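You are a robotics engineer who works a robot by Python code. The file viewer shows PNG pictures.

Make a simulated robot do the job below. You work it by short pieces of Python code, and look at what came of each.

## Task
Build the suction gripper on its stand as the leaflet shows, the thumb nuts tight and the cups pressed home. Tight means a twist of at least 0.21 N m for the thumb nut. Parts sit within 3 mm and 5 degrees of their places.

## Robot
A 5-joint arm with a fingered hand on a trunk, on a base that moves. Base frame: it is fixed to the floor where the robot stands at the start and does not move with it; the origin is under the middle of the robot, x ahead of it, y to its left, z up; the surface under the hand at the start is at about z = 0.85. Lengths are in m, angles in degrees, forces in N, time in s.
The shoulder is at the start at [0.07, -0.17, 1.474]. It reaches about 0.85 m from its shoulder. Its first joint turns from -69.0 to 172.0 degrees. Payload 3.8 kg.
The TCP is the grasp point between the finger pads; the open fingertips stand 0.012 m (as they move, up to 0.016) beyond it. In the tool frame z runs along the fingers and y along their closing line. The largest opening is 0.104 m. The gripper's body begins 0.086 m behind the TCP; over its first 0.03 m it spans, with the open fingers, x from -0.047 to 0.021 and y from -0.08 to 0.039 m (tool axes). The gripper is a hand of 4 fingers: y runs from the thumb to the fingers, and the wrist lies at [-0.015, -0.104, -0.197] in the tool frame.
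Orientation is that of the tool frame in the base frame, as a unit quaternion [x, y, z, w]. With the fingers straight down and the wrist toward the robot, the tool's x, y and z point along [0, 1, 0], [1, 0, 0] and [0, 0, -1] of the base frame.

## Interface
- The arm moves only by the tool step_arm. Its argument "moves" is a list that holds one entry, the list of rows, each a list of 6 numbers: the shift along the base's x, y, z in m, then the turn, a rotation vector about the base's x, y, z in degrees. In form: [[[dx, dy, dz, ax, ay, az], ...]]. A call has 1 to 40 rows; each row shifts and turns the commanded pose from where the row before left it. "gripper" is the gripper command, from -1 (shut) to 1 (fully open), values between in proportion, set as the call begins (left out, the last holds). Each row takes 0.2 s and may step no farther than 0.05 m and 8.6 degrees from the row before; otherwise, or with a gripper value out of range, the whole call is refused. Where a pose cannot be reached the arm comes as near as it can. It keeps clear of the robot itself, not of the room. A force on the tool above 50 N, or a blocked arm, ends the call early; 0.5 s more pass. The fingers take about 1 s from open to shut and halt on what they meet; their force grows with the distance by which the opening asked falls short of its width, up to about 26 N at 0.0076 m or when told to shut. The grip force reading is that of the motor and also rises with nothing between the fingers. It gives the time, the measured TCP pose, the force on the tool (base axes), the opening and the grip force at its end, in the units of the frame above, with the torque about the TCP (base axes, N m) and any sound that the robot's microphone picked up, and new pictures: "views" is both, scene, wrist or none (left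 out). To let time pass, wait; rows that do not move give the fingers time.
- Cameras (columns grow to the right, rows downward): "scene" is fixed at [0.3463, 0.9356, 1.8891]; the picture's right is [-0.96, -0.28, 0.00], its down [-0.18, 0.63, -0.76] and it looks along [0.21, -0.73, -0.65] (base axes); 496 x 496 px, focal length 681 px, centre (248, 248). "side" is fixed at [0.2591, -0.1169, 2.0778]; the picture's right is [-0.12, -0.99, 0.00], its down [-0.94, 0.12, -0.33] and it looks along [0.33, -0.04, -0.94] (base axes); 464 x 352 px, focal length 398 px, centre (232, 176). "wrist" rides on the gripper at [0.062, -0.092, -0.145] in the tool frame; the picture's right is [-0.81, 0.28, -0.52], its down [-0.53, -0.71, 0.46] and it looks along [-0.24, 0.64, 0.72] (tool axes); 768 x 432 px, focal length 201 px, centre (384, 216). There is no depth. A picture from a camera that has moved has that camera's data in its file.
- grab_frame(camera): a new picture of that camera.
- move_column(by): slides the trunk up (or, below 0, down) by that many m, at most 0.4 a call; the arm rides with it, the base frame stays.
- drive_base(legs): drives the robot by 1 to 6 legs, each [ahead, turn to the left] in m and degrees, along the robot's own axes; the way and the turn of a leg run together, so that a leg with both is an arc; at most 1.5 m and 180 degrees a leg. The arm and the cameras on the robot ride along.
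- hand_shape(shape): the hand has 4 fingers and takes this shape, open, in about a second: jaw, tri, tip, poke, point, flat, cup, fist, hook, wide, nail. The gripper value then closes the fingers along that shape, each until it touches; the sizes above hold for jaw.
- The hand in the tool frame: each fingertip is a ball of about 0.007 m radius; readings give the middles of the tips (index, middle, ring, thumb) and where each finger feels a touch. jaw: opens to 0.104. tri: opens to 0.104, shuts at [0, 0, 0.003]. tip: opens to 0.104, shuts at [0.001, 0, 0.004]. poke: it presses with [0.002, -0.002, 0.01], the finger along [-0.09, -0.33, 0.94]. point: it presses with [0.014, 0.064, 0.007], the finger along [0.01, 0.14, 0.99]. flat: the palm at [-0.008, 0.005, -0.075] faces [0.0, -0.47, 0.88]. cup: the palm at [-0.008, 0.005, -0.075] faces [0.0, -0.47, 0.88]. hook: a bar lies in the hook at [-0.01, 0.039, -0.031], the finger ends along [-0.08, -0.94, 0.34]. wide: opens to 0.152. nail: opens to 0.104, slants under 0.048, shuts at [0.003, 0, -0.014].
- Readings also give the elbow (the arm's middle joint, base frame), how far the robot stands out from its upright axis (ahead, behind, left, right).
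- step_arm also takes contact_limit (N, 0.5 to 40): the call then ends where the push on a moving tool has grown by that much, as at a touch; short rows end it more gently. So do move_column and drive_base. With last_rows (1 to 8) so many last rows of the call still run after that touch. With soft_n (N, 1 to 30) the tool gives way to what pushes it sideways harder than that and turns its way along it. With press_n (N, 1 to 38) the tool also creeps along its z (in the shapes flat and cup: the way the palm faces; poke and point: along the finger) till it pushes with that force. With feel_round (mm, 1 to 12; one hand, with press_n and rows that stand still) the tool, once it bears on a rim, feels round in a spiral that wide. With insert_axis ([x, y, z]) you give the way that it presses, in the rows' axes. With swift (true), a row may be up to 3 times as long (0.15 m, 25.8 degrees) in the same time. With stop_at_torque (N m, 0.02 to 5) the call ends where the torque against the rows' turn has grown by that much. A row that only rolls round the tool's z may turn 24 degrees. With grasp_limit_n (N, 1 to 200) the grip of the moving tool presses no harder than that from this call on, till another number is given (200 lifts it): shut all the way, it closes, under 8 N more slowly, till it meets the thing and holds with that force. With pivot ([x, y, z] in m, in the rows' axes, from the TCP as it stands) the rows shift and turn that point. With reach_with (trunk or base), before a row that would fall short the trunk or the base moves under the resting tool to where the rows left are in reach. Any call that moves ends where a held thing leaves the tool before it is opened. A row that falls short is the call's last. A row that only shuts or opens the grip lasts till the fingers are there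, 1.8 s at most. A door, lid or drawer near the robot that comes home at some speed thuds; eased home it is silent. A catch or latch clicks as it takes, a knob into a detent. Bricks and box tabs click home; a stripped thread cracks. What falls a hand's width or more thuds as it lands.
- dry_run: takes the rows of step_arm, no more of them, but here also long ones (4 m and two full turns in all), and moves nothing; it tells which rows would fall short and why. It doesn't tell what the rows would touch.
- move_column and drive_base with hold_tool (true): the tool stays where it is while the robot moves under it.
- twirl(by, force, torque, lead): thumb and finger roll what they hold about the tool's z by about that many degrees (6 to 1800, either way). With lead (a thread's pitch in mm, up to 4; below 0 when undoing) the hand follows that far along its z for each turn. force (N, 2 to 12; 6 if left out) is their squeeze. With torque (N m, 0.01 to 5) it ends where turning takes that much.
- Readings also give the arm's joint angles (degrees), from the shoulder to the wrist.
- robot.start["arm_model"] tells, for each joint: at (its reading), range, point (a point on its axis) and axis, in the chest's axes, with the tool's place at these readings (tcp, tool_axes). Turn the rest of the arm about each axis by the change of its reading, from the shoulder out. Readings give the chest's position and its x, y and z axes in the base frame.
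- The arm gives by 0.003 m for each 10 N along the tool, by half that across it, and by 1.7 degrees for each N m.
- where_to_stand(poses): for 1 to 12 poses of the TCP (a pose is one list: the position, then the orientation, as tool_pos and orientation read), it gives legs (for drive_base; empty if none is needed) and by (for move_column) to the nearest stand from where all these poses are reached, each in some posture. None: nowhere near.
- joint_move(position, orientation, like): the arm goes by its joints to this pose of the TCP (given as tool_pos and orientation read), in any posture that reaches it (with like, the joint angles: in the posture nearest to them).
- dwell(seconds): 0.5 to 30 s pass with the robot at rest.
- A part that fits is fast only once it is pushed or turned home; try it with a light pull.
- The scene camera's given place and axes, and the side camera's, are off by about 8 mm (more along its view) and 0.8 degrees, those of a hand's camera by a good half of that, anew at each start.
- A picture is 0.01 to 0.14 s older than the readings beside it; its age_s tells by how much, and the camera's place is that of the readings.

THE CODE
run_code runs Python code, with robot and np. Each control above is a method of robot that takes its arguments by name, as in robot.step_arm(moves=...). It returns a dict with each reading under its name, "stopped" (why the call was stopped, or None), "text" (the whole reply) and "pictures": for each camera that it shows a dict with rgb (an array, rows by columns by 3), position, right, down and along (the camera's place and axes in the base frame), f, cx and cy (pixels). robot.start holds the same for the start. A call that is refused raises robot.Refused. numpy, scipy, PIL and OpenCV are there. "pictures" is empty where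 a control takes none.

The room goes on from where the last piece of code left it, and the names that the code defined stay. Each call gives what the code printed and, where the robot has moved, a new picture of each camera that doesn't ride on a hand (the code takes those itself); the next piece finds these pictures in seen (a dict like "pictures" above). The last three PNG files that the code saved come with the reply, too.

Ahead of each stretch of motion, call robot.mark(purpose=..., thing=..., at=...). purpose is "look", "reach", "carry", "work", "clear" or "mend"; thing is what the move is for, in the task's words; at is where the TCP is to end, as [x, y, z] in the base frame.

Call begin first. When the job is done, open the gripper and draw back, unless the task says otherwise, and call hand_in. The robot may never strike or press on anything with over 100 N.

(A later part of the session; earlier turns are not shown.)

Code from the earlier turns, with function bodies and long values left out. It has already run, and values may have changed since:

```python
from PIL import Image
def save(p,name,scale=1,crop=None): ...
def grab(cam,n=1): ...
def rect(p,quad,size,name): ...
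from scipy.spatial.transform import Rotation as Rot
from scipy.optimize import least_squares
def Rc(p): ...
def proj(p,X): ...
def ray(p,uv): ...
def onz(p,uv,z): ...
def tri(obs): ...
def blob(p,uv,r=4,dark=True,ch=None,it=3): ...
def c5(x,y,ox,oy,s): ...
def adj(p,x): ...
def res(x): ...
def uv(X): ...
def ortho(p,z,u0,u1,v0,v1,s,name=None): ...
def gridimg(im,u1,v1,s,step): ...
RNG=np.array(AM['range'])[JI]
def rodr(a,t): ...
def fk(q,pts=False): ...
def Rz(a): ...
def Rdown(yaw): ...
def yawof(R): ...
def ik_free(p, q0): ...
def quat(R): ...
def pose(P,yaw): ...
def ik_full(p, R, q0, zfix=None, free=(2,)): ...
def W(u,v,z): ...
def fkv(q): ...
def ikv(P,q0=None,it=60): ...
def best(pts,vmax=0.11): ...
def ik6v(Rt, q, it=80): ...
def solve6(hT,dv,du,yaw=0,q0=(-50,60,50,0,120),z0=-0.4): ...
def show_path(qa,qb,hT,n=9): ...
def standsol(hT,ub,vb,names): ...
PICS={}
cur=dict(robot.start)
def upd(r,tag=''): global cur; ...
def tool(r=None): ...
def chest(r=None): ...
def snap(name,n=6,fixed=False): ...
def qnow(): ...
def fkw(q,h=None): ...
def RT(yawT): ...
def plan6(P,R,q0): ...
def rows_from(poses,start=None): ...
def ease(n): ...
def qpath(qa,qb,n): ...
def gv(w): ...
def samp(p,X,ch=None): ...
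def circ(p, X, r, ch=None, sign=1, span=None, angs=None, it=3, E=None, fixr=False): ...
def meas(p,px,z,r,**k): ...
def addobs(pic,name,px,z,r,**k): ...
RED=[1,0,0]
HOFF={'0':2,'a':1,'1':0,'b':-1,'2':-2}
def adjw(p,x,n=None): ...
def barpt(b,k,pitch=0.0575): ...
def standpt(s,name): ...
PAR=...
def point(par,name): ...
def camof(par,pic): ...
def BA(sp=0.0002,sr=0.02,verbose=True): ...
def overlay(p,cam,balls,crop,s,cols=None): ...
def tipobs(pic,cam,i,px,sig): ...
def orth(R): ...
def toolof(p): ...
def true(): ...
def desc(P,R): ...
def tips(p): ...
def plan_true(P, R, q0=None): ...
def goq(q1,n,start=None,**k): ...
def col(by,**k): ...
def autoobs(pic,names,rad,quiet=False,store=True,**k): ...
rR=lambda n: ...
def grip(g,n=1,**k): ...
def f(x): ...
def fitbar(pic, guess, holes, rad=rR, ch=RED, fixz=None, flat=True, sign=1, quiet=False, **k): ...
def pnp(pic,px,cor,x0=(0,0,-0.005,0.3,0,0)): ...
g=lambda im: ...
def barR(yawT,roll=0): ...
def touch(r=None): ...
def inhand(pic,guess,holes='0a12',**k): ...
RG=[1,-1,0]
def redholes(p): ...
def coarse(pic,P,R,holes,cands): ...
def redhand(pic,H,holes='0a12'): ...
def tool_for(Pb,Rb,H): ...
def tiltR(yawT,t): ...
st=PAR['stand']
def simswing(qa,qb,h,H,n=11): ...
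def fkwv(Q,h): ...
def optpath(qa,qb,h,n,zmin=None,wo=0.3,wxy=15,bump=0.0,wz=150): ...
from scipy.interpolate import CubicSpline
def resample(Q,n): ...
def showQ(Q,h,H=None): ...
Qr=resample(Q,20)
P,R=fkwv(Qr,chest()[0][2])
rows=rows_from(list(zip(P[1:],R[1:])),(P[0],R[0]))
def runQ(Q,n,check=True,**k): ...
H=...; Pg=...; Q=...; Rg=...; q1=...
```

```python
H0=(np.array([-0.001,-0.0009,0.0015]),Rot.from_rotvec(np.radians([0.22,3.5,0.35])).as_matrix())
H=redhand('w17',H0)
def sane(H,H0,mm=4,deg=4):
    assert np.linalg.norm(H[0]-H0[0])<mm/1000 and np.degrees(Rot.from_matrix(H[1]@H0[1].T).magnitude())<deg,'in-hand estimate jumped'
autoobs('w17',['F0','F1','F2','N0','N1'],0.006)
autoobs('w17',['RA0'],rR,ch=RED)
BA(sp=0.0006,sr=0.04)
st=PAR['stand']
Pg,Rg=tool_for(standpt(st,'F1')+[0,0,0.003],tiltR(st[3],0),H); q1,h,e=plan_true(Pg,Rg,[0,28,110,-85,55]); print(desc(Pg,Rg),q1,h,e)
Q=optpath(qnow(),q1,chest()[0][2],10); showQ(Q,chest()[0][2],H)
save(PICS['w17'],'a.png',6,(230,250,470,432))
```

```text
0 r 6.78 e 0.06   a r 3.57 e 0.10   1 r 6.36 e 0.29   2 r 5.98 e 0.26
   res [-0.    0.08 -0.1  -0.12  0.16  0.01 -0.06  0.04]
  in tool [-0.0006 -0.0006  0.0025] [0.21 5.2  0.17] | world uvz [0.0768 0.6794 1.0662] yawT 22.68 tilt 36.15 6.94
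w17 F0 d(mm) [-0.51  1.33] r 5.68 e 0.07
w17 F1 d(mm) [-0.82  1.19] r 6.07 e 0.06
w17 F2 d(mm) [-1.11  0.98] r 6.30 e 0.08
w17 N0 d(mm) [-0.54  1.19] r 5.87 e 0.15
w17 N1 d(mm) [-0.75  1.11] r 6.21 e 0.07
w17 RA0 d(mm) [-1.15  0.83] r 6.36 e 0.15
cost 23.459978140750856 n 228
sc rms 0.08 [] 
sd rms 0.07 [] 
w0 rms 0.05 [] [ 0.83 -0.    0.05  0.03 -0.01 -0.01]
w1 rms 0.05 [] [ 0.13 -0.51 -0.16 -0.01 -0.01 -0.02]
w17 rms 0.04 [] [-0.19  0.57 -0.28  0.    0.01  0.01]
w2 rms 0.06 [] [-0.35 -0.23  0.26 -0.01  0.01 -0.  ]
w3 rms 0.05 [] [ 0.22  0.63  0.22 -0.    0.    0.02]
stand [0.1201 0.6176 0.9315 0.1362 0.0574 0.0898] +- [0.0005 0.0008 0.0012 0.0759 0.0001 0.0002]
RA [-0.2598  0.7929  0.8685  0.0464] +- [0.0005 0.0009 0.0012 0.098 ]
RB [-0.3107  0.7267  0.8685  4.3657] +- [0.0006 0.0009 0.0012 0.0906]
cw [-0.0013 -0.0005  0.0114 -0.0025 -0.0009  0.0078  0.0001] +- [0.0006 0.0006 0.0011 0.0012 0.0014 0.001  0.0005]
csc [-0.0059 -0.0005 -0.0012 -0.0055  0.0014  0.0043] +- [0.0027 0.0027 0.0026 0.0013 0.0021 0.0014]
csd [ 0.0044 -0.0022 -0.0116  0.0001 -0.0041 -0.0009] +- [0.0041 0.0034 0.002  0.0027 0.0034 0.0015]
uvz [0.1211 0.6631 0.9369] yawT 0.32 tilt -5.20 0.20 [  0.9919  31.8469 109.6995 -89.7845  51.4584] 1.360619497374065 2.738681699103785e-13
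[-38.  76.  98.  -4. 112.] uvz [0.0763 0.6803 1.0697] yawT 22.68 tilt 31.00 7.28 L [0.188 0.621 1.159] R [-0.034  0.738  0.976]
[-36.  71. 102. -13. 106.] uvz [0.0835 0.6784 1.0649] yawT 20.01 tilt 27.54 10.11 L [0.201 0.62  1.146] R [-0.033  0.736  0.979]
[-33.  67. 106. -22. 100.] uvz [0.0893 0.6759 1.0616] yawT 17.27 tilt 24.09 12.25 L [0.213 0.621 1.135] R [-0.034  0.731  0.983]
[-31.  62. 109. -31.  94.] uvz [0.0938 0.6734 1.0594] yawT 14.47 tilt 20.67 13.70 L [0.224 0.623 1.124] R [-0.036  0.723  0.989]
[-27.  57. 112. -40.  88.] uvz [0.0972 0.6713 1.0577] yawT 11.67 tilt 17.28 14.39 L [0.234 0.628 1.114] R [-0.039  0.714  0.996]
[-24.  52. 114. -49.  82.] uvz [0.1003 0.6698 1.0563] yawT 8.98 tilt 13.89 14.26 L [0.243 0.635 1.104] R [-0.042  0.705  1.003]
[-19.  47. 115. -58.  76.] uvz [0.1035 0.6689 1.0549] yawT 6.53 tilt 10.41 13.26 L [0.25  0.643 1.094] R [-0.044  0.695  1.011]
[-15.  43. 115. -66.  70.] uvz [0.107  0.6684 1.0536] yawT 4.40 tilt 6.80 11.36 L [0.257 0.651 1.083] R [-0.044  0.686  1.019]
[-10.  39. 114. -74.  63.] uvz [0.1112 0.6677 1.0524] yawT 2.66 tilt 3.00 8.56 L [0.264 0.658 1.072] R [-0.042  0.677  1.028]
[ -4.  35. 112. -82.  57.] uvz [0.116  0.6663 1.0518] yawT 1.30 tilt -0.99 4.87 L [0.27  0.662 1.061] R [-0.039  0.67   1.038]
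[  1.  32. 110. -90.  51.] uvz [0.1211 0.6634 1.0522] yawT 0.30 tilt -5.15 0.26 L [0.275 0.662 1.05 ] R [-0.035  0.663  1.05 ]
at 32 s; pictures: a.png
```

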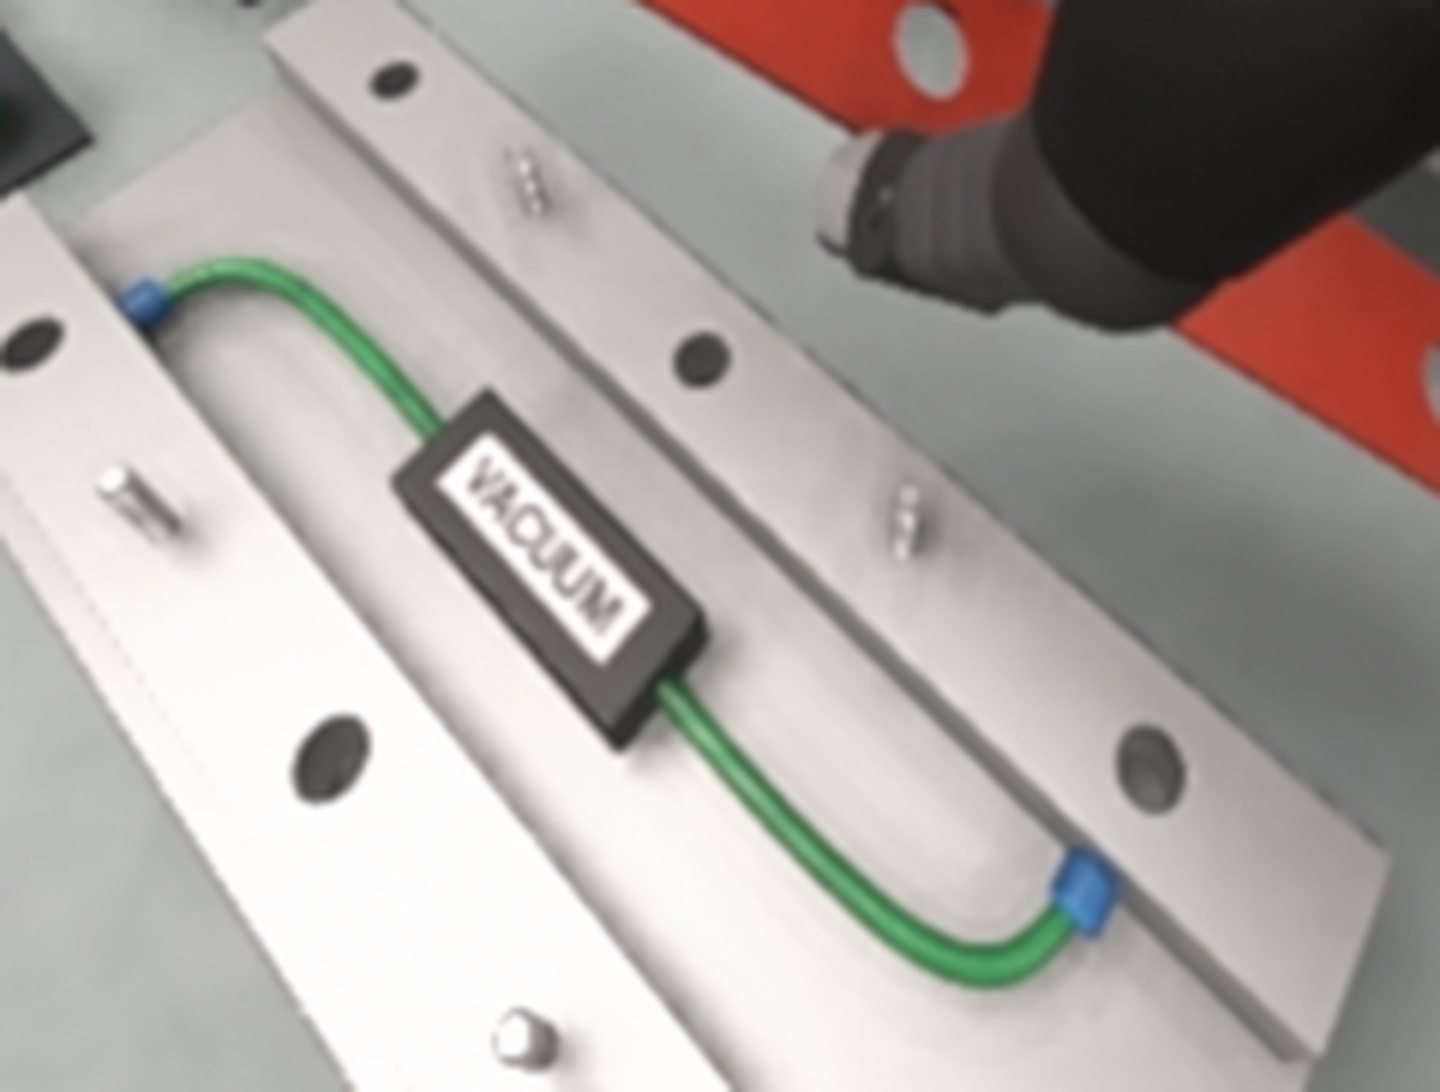

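```python
robot.mark(purpose='mend',thing='first red sealing strip, to be brought level over the far rail',at=list(map(float,Pg)))
runQ(Q,14); touch(); print(desc(*true()))
p=snap('w18',8,True); save(p,'a.png',2); H1=inhand('w18',H,ch=RG); sane(H1,H); H=H1
```

```text
arm t=35.3 uvz [0.1201 0.6636 1.0507] yawT 0.30 tilt -5.09 0.19 F [-0.6, 0.2, 0.0] w 0.0259 ff 5.0 q [  0.9  31.9 109.5 -89.4  51.6] chest 1.4750 
   touch [[0.0069, 0.0151, 0.0038], [-0.0114, 0.0147, 0.0046], [-0.0286, 0.0151, 0.0044], [0.0005, -0.0192, 0.0038]] {}
uvz [0.1232 0.6625 1.0504] yawT 0.27 tilt -4.99 0.40
   0 r 6.66 e 0.09   a r 3.57 e 0.09   1 r 6.80 e 0.10   2 r 6.93 e 0.29
   res [-0.12  0.19  0.06 -0.08  0.22 -0.33 -0.15  0.23]
  in tool [-0.0009 -0.0004  0.0024] [ 0.2   5.61 -0.1 ] | world uvz [0.122  0.6621 1.0481] yawT 0.36 tilt 0.62 0.20
at 35 s; pictures: scene, side, a.png
```

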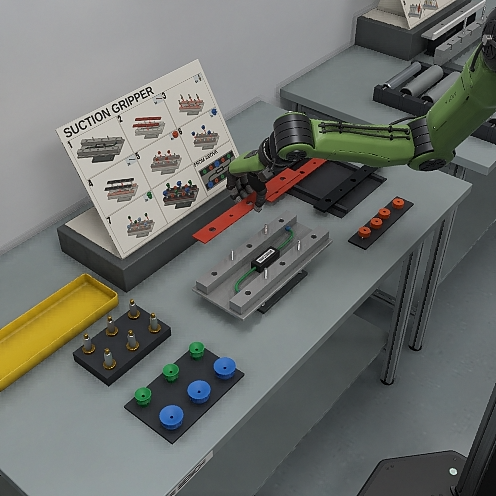

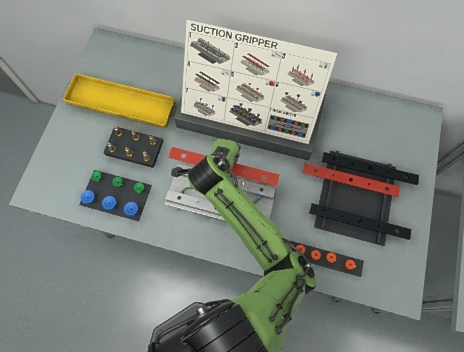

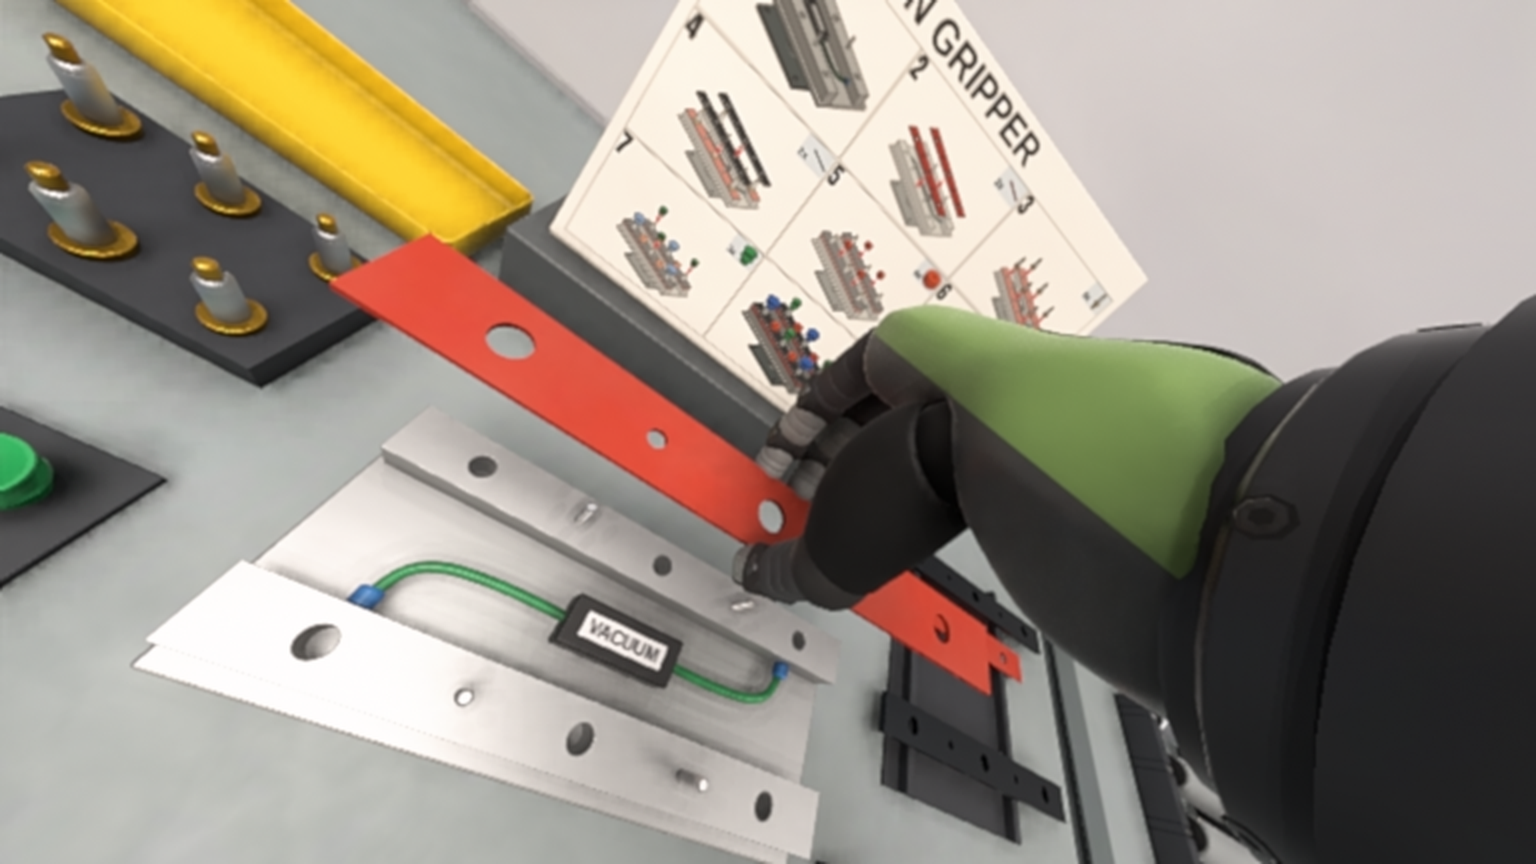

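```python
def fitstand(pic,names,quiet=False,r=0.006,dz=0.0,**k):
    # stand pose in this picture's own frame (level, 4 unknowns)
    c=camof(PAR,pic); s=PAR['stand'].copy()
    for it in range(2):
        ob=[];info=[]
        for nm in names:
            X,rr,e=circ(c,standpt(s,nm)+[0,0,dz],r,**k); ob.append(proj(c,X)[0]); info.append('%s r%.2f e%.2f'%(nm,rr*1000,e))
        ob=np.array(ob)
        f=lambda x:(proj(c,np.array([standpt(np.r_[x,s[4:]],nm)+[0,0,dz] for nm in names]))-ob).ravel()/0.1
        so=least_squares(f,s[:4],loss='soft_l1',x_scale=[1e-3,1e-3,1e-3,0.3]); s=np.r_[so.x,s[4:]]
    if not quiet: print('  ',' | '.join(info),'\n   res',(so.fun*0.1).round(2),'\n   stand',s[:4],'vs map',((s-PAR['stand'])[:4]*[1000,1000,1000,1]).round(2))
    return s,dict(zip(names,ob))
s,ob=fitstand('w18',['F0','F1','F2','N0','N1','N2'])
Pt,Rt=toolof(PICS['w18']); Pb=Pt+Rt@H[0]; print('bar',uv(Pb),'target',uv(standpt(s,'F1')))
robot.mark(purpose='carry',thing='first red sealing strip',at=list(map(float,Pg)))
col(0.970-Pb[2]); touch()
p=snap('w19',8,True); save(p,'a.png',3,(100,100,550,432)); H1=inhand('w19',H,ch=RG); sane(H1,H); H=H1
```

```text
F0 r6.20 e0.07 | F1 r6.10 e0.06 | F2 r5.82 e0.08 | N0 r6.49 e0.11 | N1 r6.32 e0.07 | N2 r6.11 e0.09 
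   res [ 0.09  0.03  0.01  0.08 -0.09 -0.06 -0.1  -0.07  0.12  0.07 -0.02 -0.03] 
   stand [0.1215 0.6173 0.9314 0.0873] vs map [ 1.33 -0.34 -0.01 -0.05]
bar [0.122  0.6621 1.0481] target [0.1215 0.6622 0.9314]
col t=36.8 uvz [0.1211 0.6629 0.9738] yawT 0.31 tilt -4.96 0.41 F [-0.3, 0.5, -1.5] w 0.0267 ff 5.3 q [  0.9  31.9 109.4 -89.2  51.6] chest 1.3993 
   touch [[0.0058, 0.0145, 0.0048], [-0.0094, 0.014, 0.0038], [-0.0264, 0.0155, 0.0046], [-0.0005, -0.0191, 0.0024]] {}
   0 r 6.63 e 0.13   a r 3.56 e 0.09   1 r 6.61 e 0.17   2 r 6.27 e 0.10
   res [-0.02 -0.    0.01  0.07  0.02 -0.12 -0.02  0.05]
  in tool [-0.0009 -0.0004  0.0026] [0.24 7.62 0.62] | world uvz [0.1212 0.6617 0.9704] yawT -0.35 tilt 2.72 0.19
at 37 s; pictures: scene, side, a.png
```

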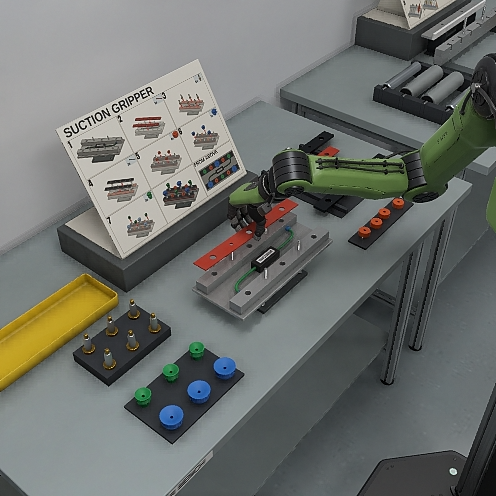

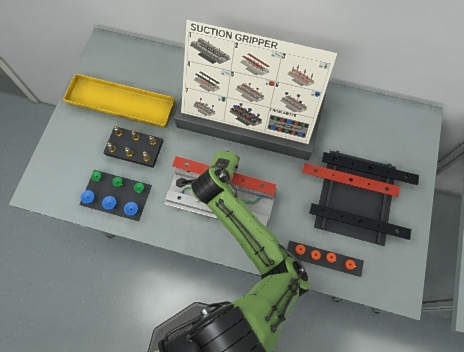

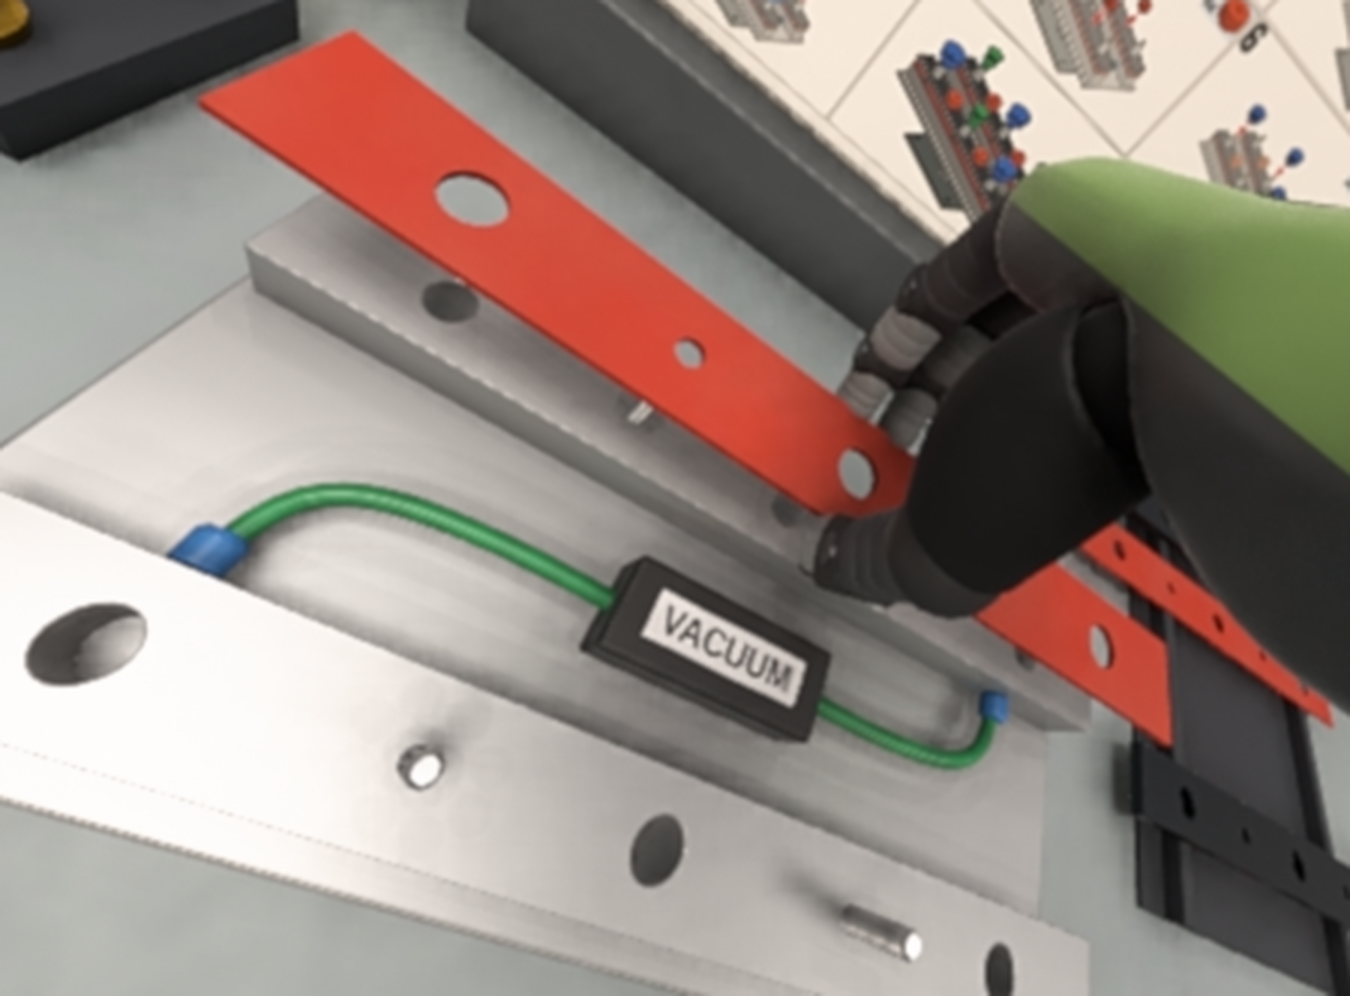

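```python
def offsets(pic,H,rail,s,mid=0.0):
    Pt,Rt=toolof(PICS[pic]); Pb=Pt+Rt@H[0]; Rb=Rt@H[1]; o={}
    for h in '0a1b2':
        X=Pb+Rb[:,0]*HOFF[h]*s[4]+Rb[:,2]*mid; o[h]=(uv(X)-uv(standpt(s,rail+h)))*1000
    print('  hole - stud (u,v,height) mm:',{h:v.round(2).tolist() for h,v in o.items()}); return o
s,ob=fitstand('w19',['F0','N0','N1','N2'])
o=offsets('w19',H,'F',s)
c=camof(PAR,'w19')
for nm,px in (('Na',(425,769)),('Nb',(911,946))):
    q=blob(PICS['w19'],c5(*px,100,100,3),5,dark=False)
    for z in (0.023,0.024,0.025,0.026): print(nm,z,((uv(onz(c,q,s[2]+z))-uv(standpt(s,nm)))*1000).round(2))
save(PICS['w19'],'a.png',10,(210,330,430,430))
```

```text
F0 r6.38 e0.09 | N0 r6.58 e0.08 | N1 r6.37 e0.05 | N2 r5.98 e0.15 
   res [-0.22  0.11  0.   -0.03  0.06 -0.22  0.03  0.13] 
   stand [0.1202 0.6167 0.9306 0.1309] vs map [ 0.05 -0.91 -0.84 -0.01]
  hole - stud (u,v,height) mm: {'0': [0.79, 1.02, 45.23], 'a': [0.86, 0.55, 42.51], '1': [0.93, 0.08, 39.78], 'b': [0.99, -0.39, 37.05], '2': [1.06, -0.86, 34.33]}
Na 0.023 [-0.38 -0.11 23.  ]
Na 0.024 [-0.27 -0.08 24.  ]
Na 0.025 [-0.15 -0.05 25.  ]
Na 0.026 [-0.04 -0.02 26.  ]
Nb 0.023 [-3.09 -0.21 23.  ]
Nb 0.024 [-2.19 -0.18 24.  ]
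Nb 0.025 [-1.3  -0.15 25.  ]
Nb 0.026 [-0.4  -0.13 26.  ]
at 37 s; pictures: none, as the robot has not moved
```

```python
def nudge_bar(H,du,dv,dyaw,dz=0.0,dtilt=0.0,dacross=0.0,wz=0.3,wt=1.0,n=1,go=True,**k):
    q0=qnow(); P0,R0_=fkw(q0); Pb0=P0+R0_@H[0]; Rb0=R0_@H[1]
    ang=lambda R:np.array([np.degrees(np.arctan2(R[1,0],R[0,0])),np.degrees(np.arcsin(R[2,0])),np.degrees(np.arcsin(R[2,1]))])
    def d(q):
        P,R=fkw(q); return np.r_[(uv(P+R@H[0])-uv(Pb0))*1000,ang(R@H[1])-ang(Rb0)]
    tg=np.array([du,dv,dz,dyaw,dtilt,dacross])
    so=least_squares(lambda q:(d(q)-tg)*[30,30,wz,30,wt,2],q0); print('  planned change',d(so.x).round(2),'dq',(so.x-q0).round(2))
    if go: return goq(so.x,n,**k)
def check(pic,rail,names,holes='0a12',n=6):
    global H
    p=snap(pic,n); H1=inhand(pic,H,holes,ch=RG,quiet=True); sane(H1,H); H=H1
    s,ob=fitstand(pic,names); return offsets(pic,H,rail,s)
nudge_bar(H,-0.93,-0.08,0.48,dz=0,dtilt=-0.5); touch()
o=check('w20','F',['F0','N0','N1','N2'])
```

```text
planned change [-0.93 -0.08  0.05  0.48 -0.44 -0.02] dq [-0.05  0.06  0.04 -0.03 -0.6 ]
arm t=37.2 uvz [0.1203 0.6646 0.9726] yawT 0.77 tilt -5.60 0.10 F [-0.6, -0.2, -0.3] w 0.0267 ff 5.2 q [  1.   31.8 109.2 -89.3  50.8] chest 1.3993 
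   touch [[0.0068, 0.0153, 0.0042], [-0.0101, 0.0149, 0.0038], [-0.0267, 0.0151, 0.0048], [-0.0001, -0.0188, 0.0025]] {}
  in tool [-0.0009 -0.0004  0.0026] [0.23 7.68 0.58] | world uvz [0.1202 0.6628 0.9686] yawT 0.19 tilt 2.20 0.05
   F0 r6.48 e0.12 | N0 r6.58 e0.09 | N1 r6.38 e0.04 | N2 r6.03 e0.14 
   res [-0.09  0.19 -0.02 -0.04  0.3  -0.11 -0.01  0.09] 
   stand [0.1195 0.6177 0.9303 0.1702] vs map [-0.59  0.06 -1.18  0.03]
  hole - stud (u,v,height) mm: {'0': [0.4, 0.21, 42.75], 'a': [0.44, 0.23, 40.55], '1': [0.48, 0.26, 38.35], 'b': [0.53, 0.28, 36.14], '2': [0.57, 0.3, 33.94]}
at 37 s; pictures: scene, side
```

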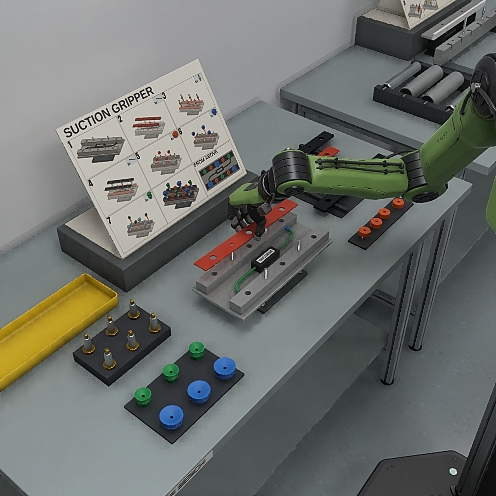

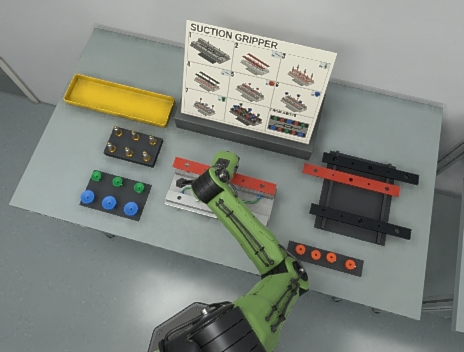

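```python
col(-0.020,contact_limit=2.5); touch()
p=snap('w21',6,True); save(p,'a.png',3,(100,100,550,432))
o=check('w21','F',['N0','N1','N2'],holes='012')
```

```text
col t=39.1 uvz [0.1196 0.6659 0.9529] yawT 0.88 tilt -5.72 0.28 F [0.3, -0.2, 0.1] w 0.0267 ff 5.4 q [  1.1  32.  109.7 -89.9  50.7] chest 1.3748 
   touch [[0.0054, 0.015, 0.0037], [-0.0099, 0.0152, 0.0038], [-0.0263, 0.0156, 0.0045], [0.0003, -0.0187, 0.0035]] {}
  in tool [-0.0009 -0.0002  0.0023] [0.23 7.73 0.57] | world uvz [0.1212 0.6625 0.9504] yawT 0.18 tilt 2.10 0.19
   N0 r6.60 e0.08 | N1 r6.41 e0.06 | N2 r6.10 e0.23 
   res [-0.    0.04 -0.01 -0.23  0.02  0.06] 
   stand [0.1213 0.617  0.9309 0.1005] vs map [ 1.12 -0.59 -0.56 -0.04]
  hole - stud (u,v,height) mm: {'0': [-0.17, 0.4, 23.71], 'a': [-0.13, 0.48, 21.6], '1': [-0.09, 0.57, 19.5], 'b': [-0.06, 0.65, 17.39], '2': [-0.02, 0.73, 15.28]}
at 39 s; pictures: scene, side, a.png
```

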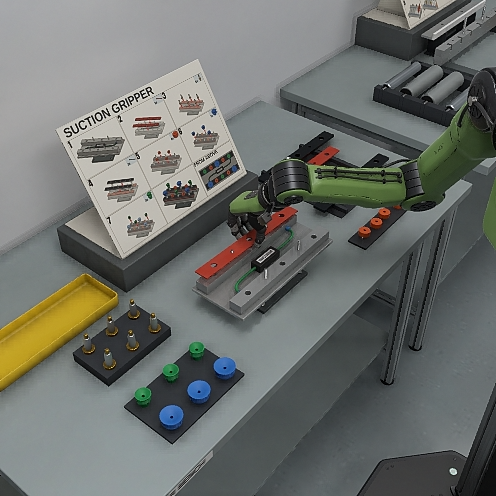

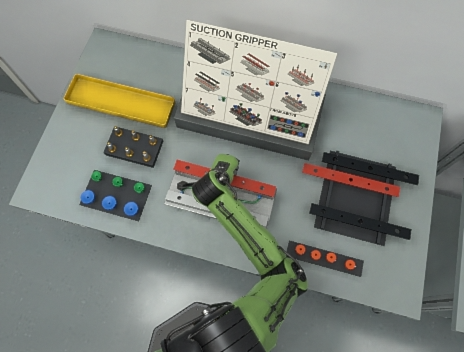

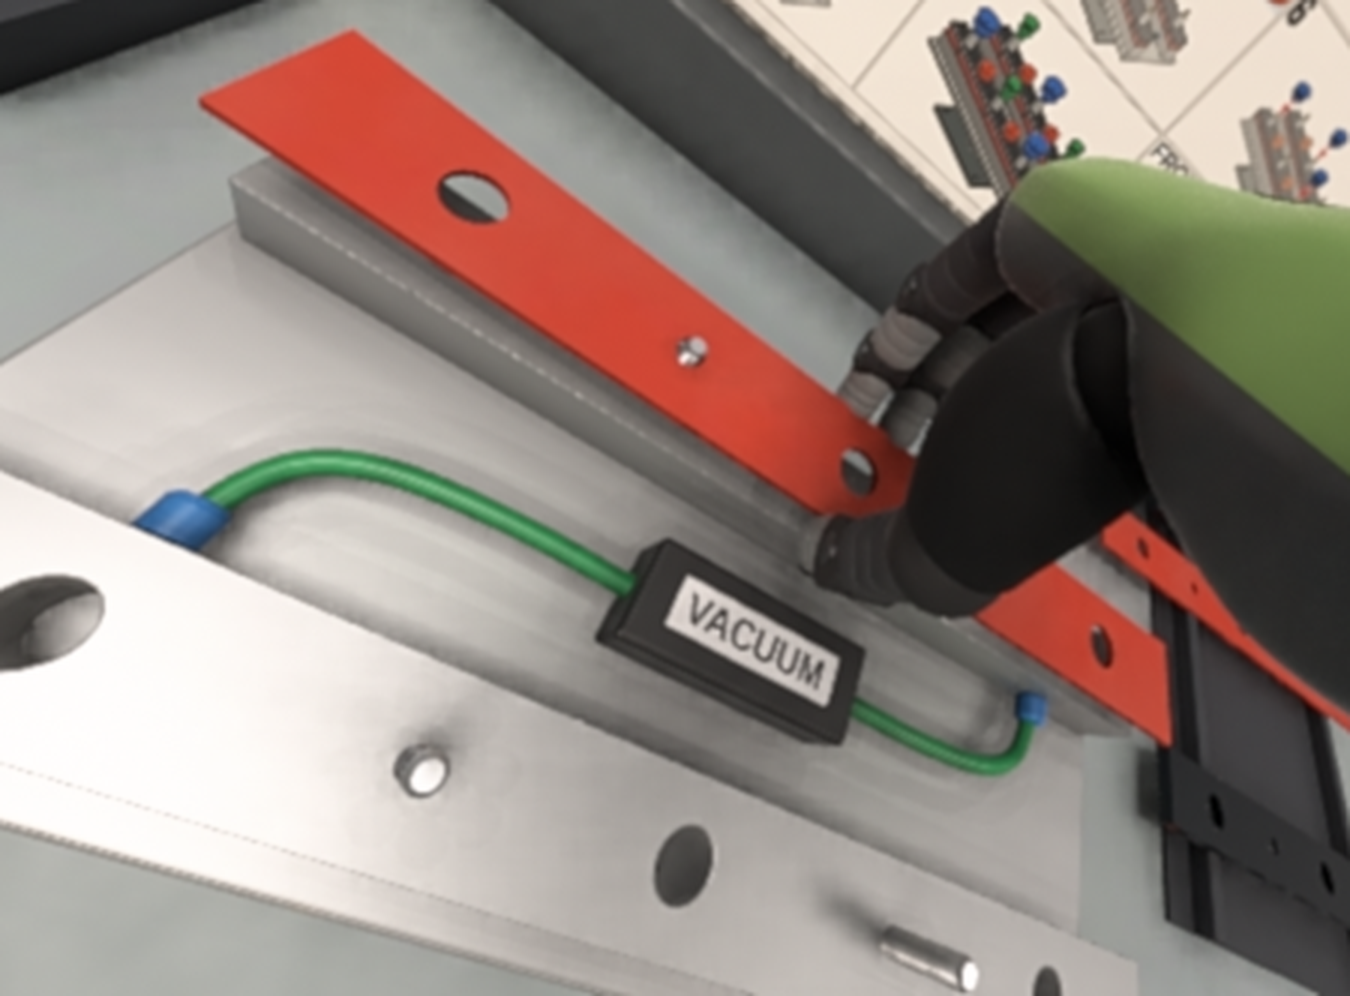

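```python
col(-0.0135,contact_limit=2.5); touch()
o=check('w22','F',['N1','N2','N0'],holes='012')
robot.mark(purpose='clear',thing='first red sealing strip',at=list(map(float,tool()[0]+[0,0,0.09])))
grip(gv(0.046),1)
p=snap('w23',6,True); save(p,'a.png',3,(100,100,550,432))
```

```text
col t=40.5 uvz [0.1192 0.664  0.9396] yawT 1.03 tilt -5.66 0.18 F [-0.7, -0.2, -0.6] w 0.0267 ff 5.3 q [  0.9  31.8 109.3 -89.3  50.7] chest 1.3649 
   touch [[0.0059, 0.015, 0.0039], [-0.0101, 0.015, 0.0046], [-0.0274, 0.0155, 0.0055], [-0.0002, -0.0194, 0.0032]] {}
  in tool [-0.0009 -0.0003  0.0025] [0.24 6.59 0.58] | world uvz [0.1207 0.6617 0.9365] yawT 0.26 tilt 1.08 0.01
   N1 r6.44 e0.07 | N2 r5.57 e0.57 | N0 r6.63 e0.08 
   res [ 0.01 -0.77  0.    0.07 -0.01  0.04] 
   stand [0.1205 0.617  0.9306 0.2399] vs map [ 0.41 -0.61 -0.88  0.1 ]
  hole - stud (u,v,height) mm: {'0': [-0.09, -0.27, 8.09], 'a': [-0.08, -0.24, 7.01], '1': [-0.07, -0.22, 5.94], 'b': [-0.06, -0.2, 4.86], '2': [-0.05, -0.18, 3.78]}
grip t=42.5 uvz [0.1212 0.6646 0.9394] yawT 1.03 tilt -5.60 0.09 F [0.9, -0.2, 1.6] w 0.0449 ff 0.0 q [  1.   31.8 109.  -89.2  50.7] chest 1.3649 
   tips [[0.0064, 0.0297, 0.0033], [-0.0116, 0.03, 0.0039], [-0.0265, 0.0306, 0.0006], [-0.0001, -0.0305, 0.0034]] {'touch': [None, None, None, [0.0039, -0.0336, 0.0109]]}
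at 42 s; pictures: scene, side, a.png
```

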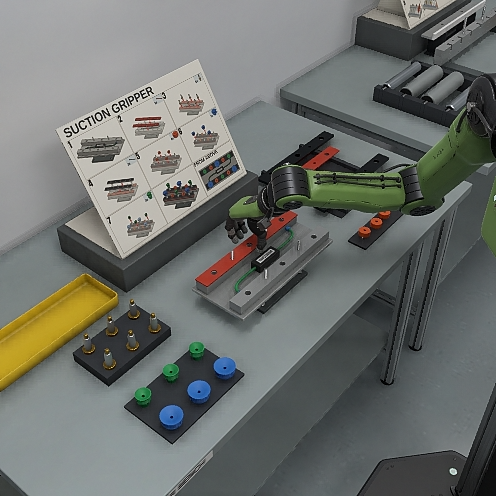

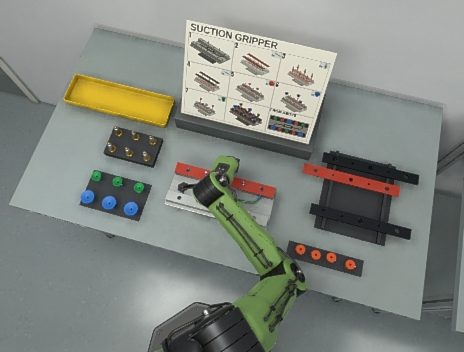

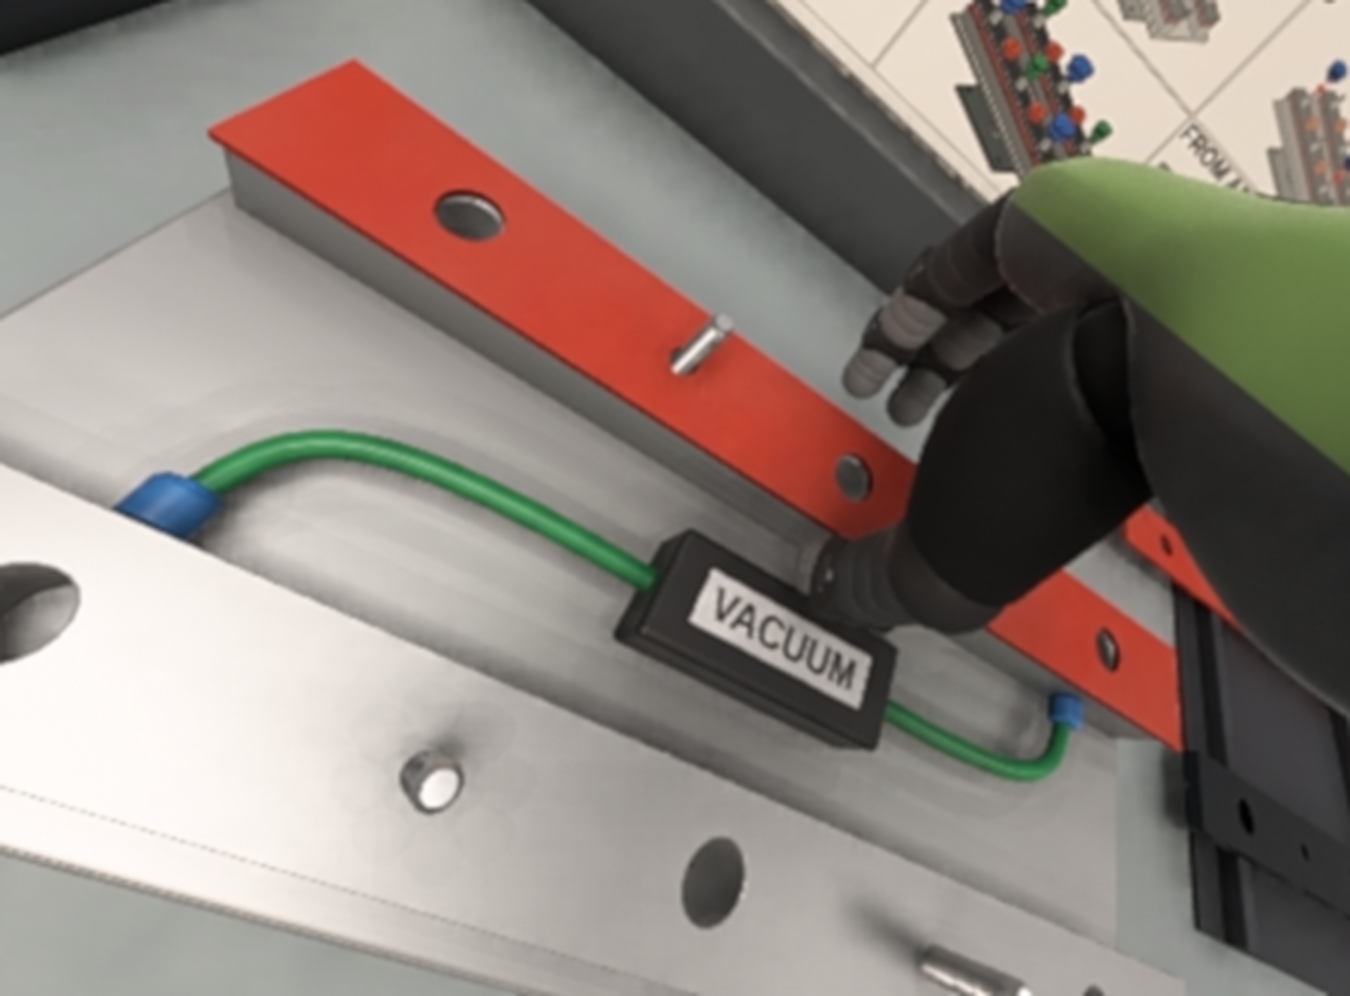

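```python
b=PAR['RA']
HG=(np.array([-0.001,0.0005,0.0017]),Rot.from_rotvec(np.radians([0,-4.5,0])).as_matrix())
Pg,Rg=tool_for(W(b[0],b[1],0.8679),RT(b[3]),HG); q1,h,e=plan_true(Pg,Rg,[-60,85,62,0,125]); print(desc(Pg,Rg),q1,h,e)
P2,R2=tool_for(standpt(st,'N1')+[0,0,0.003],RT(st[3]),HG); print(plan_true(P2,R2,[0,28,120,-85,55]))
Q=optpath(qnow(),q1,1.44,12,bump=0.01); showQ(Q,1.44)
```

```text
uvz [-0.259   0.7924  0.8697] yawT 0.05 tilt 4.50 0.00 [-58.269   84.6255  56.6391   9.4035 127.1735] 1.302770743115682 1.6586414359574226e-13
(array([-14.2397,  31.3638, 127.0364, -87.8975,  64.0112]), np.float64(1.3576178732548811), np.float64(2.4554645636822844e-13))
[  1.  32. 109. -89.  51.] uvz [0.1195 0.6643 1.014 ] yawT 0.85 tilt -5.64 0.11 
[ -4.  38. 108. -82.  58.] uvz [0.0893 0.6897 1.0125] yawT -0.66 tilt -4.53 5.46 
[ -9.  44. 106. -74.  65.] uvz [0.0592 0.7131 1.0119] yawT -1.24 tilt -3.47 9.92 
[-14.  50. 104. -66.  72.] uvz [0.0293 0.7344 1.0115] yawT -1.05 tilt -2.57 13.37 
[-19.  56. 101. -58.  79.] uvz [-0.0006  0.7535  1.0109] yawT -0.29 tilt -1.85 15.70 
[-24.  62.  97. -50.  86.] uvz [-0.0306  0.7704  1.0096] yawT 0.78 tilt -1.25 16.87 
[-29.  67.  92. -42.  92.] uvz [-0.0611  0.7846  1.0076] yawT 1.91 tilt -0.66 16.89 
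[-34.  72.  87. -33.  99.] uvz [-0.0923  0.7957  1.0051] yawT 2.83 tilt 0.01 15.85 
[-39.  76.  81. -25. 105.] uvz [-0.1243  0.8032  1.0025] yawT 3.36 tilt 0.81 13.87 
[-44.  79.  75. -16. 111.] uvz [-0.1574  0.8066  1.0005] yawT 3.39 tilt 1.74 11.13 
[-49.  81.  69.  -8. 117.] uvz [-0.1913  0.8058  0.9999] yawT 2.86 tilt 2.74 7.79 
[-54.  83.  63.   1. 122.] uvz [-0.226   0.8009  1.0014] yawT 1.78 tilt 3.69 4.00 
[-58.  85.  57.   9. 127.] uvz [-0.2611  0.7925  1.0061] yawT 0.11 tilt 4.41 -0.09
at 42 s; pictures: none, as the robot has not moved
```

```python
col(1.44-chest()[0][2])
robot.mark(purpose='reach',thing='second red sealing strip',at=list(map(float,Pg)))
q1,h,e=plan_true(Pg,Rg,q1); Q=optpath(qnow(),q1,chest()[0][2],12,bump=0.01,wxy=25)
runQ(Q,15,gripper=gv(0.042)); T=true(); print(desc(*T))
col(Pg[2]+0.022-T[0][2]); print(desc(*true()))
p=snap('w24',6); save(p,'a.png',3,(150,100,550,400))
Pb,Rb=fitbar('w24',(W(b[0],b[1],0.8682),barR(b[3])),'0a12'); Pt,Rt=toolof(p); print(desc(Pb,Rb),'\n',desc(Pt,Rt))
```

```text
col t=43.9 uvz [0.1193 0.6652 1.0141] yawT 0.87 tilt -5.66 0.19 F [-0.3, 0.3, -0.3] w 0.0461 ff 0.0 q [  0.9  31.9 109.4 -89.5  50.8] chest 1.4371 
arm t=47.5 uvz [-0.2613  0.7935  1.0051] yawT 0.30 tilt 4.51 -0.16 F [0.3, -0.9, 0.2] w 0.0417 ff 0.1 q [-58.3  84.8  56.4   9.7 127.3] chest 1.4371 
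uvz [-0.2593  0.792   1.0045] yawT 0.13 tilt 4.52 -0.09
col t=49.3 uvz [-0.261   0.7935  0.8922] yawT 0.30 tilt 4.42 -0.22 F [0.0, -0.3, 0.1] w 0.0417 ff 0.0 q [-58.3  84.8  56.4   9.7 127.2] chest 1.3256 
uvz [-0.2592  0.7922  0.8916] yawT 0.20 tilt 4.48 -0.07
   0 r 6.46 e 0.09   a r 3.49 e 0.03   1 r 6.38 e 0.06   2 r 6.37 e 0.10
   res [ 0.06  0.02 -0.07  0.09 -0.06 -0.14  0.07  0.03  0.01]
uvz [-0.2604  0.7922  0.8676] yawT 0.08 tilt 0.00 0.00 
 uvz [-0.2592  0.7922  0.8916] yawT 0.20 tilt 4.48 -0.07
at 49 s; pictures: scene, side, a.png
```

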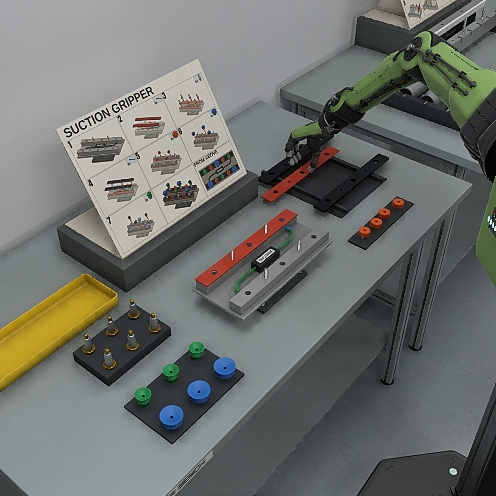

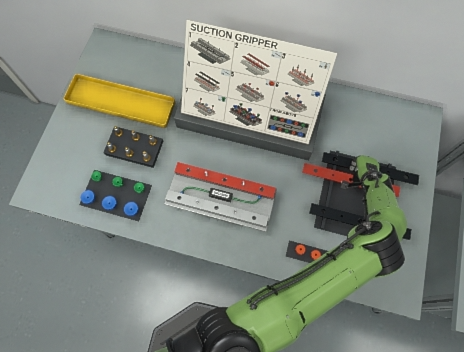

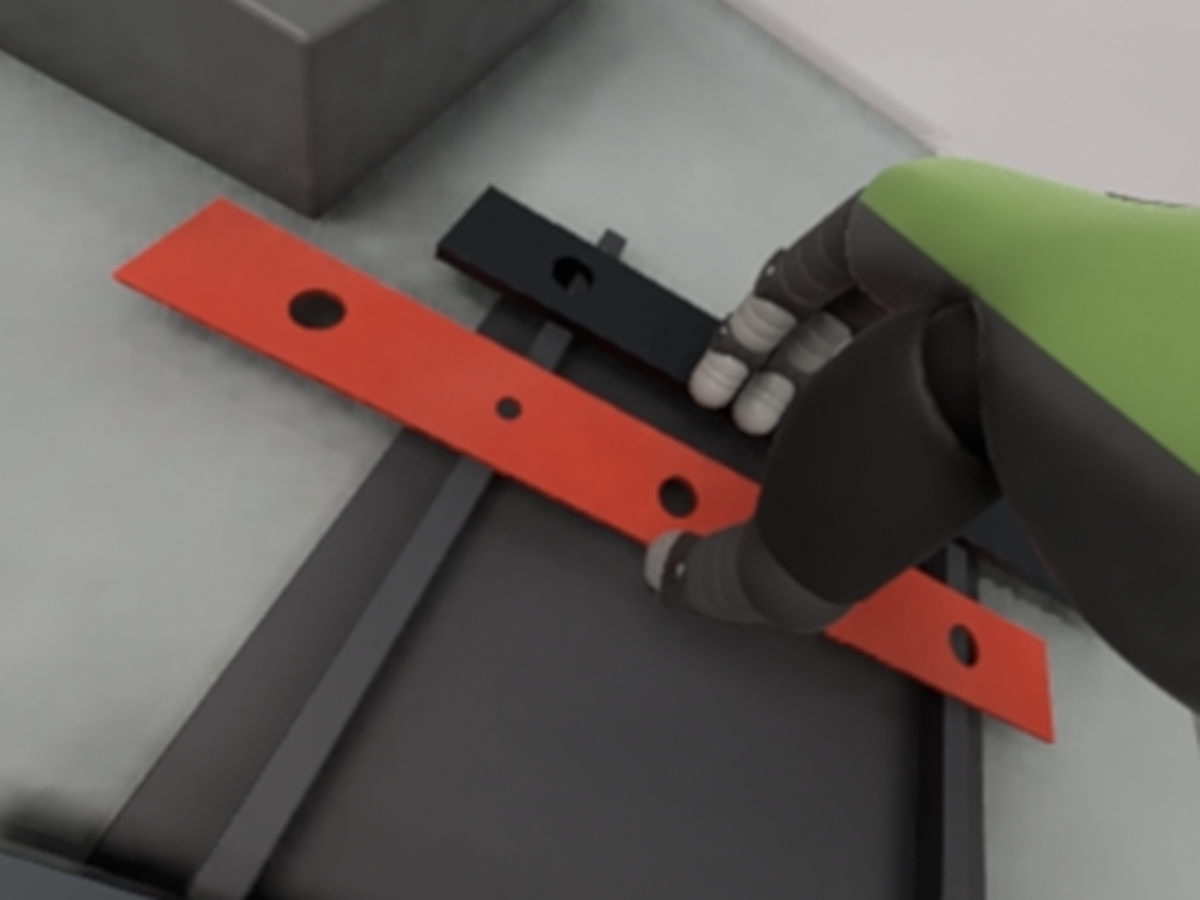

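```python
col(Pb[2]+0.0015-Pt[2],contact_limit=3)
snap('w25',6); H=inhand('w25',HG)
if 0.0006<H[0][2]<0.0023 and not cur['stopped']:
    grip(-1,1,grasp_limit_n=5); p=snap('w26',6); H=inhand('w26',H); save(p,'a.png',3,(150,100,550,400))
```

```text
col t=50.9 uvz [-0.2614  0.7946  0.8804] yawT 0.28 tilt 4.26 0.23 F [-2.1, 0.2, 1.7] w 0.0417 ff 0.1 q [-58.1  84.8  56.3   9.6 127.1] chest 1.3132 STOP:the force on the tool changed by as much as was asked; the commanded pose is now the measured one
   0 r 6.25 e 0.10   a r 3.39 e 0.37   1 r 5.91 e 0.10   2 r 4.36 e 0.27
   res [ 1.04 -0.66 -3.25  2.29  2.83 -2.15 -0.62  0.52]
  in tool [-0.0013 -0.0013  0.0076] [-0.01 -6.64  0.25] | world uvz [-0.2609  0.7925  0.8727] yawT -0.14 tilt -2.19 0.17
at 51 s; pictures: scene, side
```

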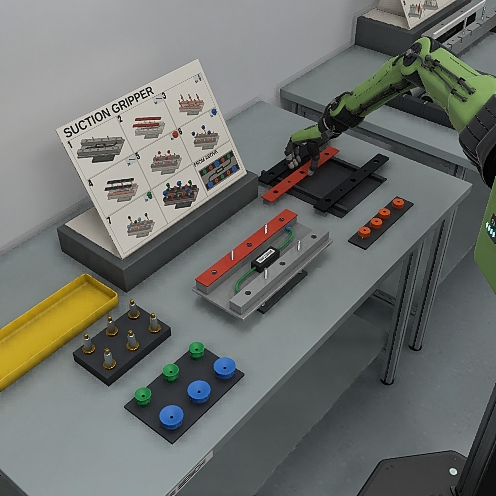

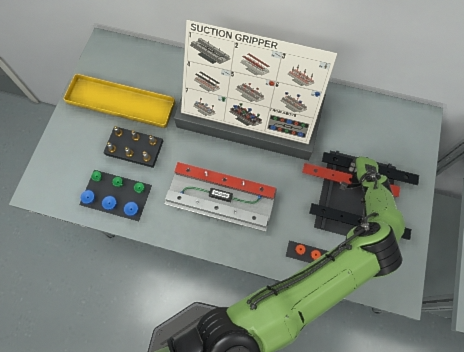

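```python
print(cur['text']); p=PICS['w25']; save(p,'a.png',4,(250,120,500,350))
Image.fromarray(gridimg(ortho(camof(PAR,'w25'),0.8715,-0.42,-0.12,0.74,0.9,0.0002),-0.12,0.9,0.0002,0.02)).save('b.png')
```

```text
t: 50.9
tool_pos: [0.6311, -0.549, 0.8804]
orientation: [0.831, 0.555, 0.032, -0.019]
ft_force: [-2.1, 0.2, 1.7]
ft_torque: [-0.05, -0.03, 0.0]
gripper_width: 0.0417
finger_force: 0.1
shape: jaw
fingertips: [[0.0053, 0.0267, 0.0034], [-0.0114, 0.0273, 0.0029], [-0.027, 0.0282, -0.0002], [-0.0002, -0.0285, 0.0042]]
touch: [-, [-0.0106, 0.0335, 0.006], -, -]
joint angles: [-58.1, 84.8, 0.0, 56.3, 0.0, 9.6, 127.1]
elbow: [0.353, -0.4156, 1.2711]
trunk travel left (down, up): [-0.766, 0.174]
robot x, y, heading: [0.0814, 0.0168, 25.1]
stands out: [0.299, 0.272, 0.309, 0.817]
chest position: [0.0842, 0.018, 1.3132]
chest axes: [[0.9049, 0.4256, 0.0], [-0.4256, 0.9049, 0.0004], [0.0002, -0.0004, 1.0]]
stopped: the force on the tool changed by as much as was asked; the commanded pose is now the measured one
at 51 s; pictures: a.png, b.png
```

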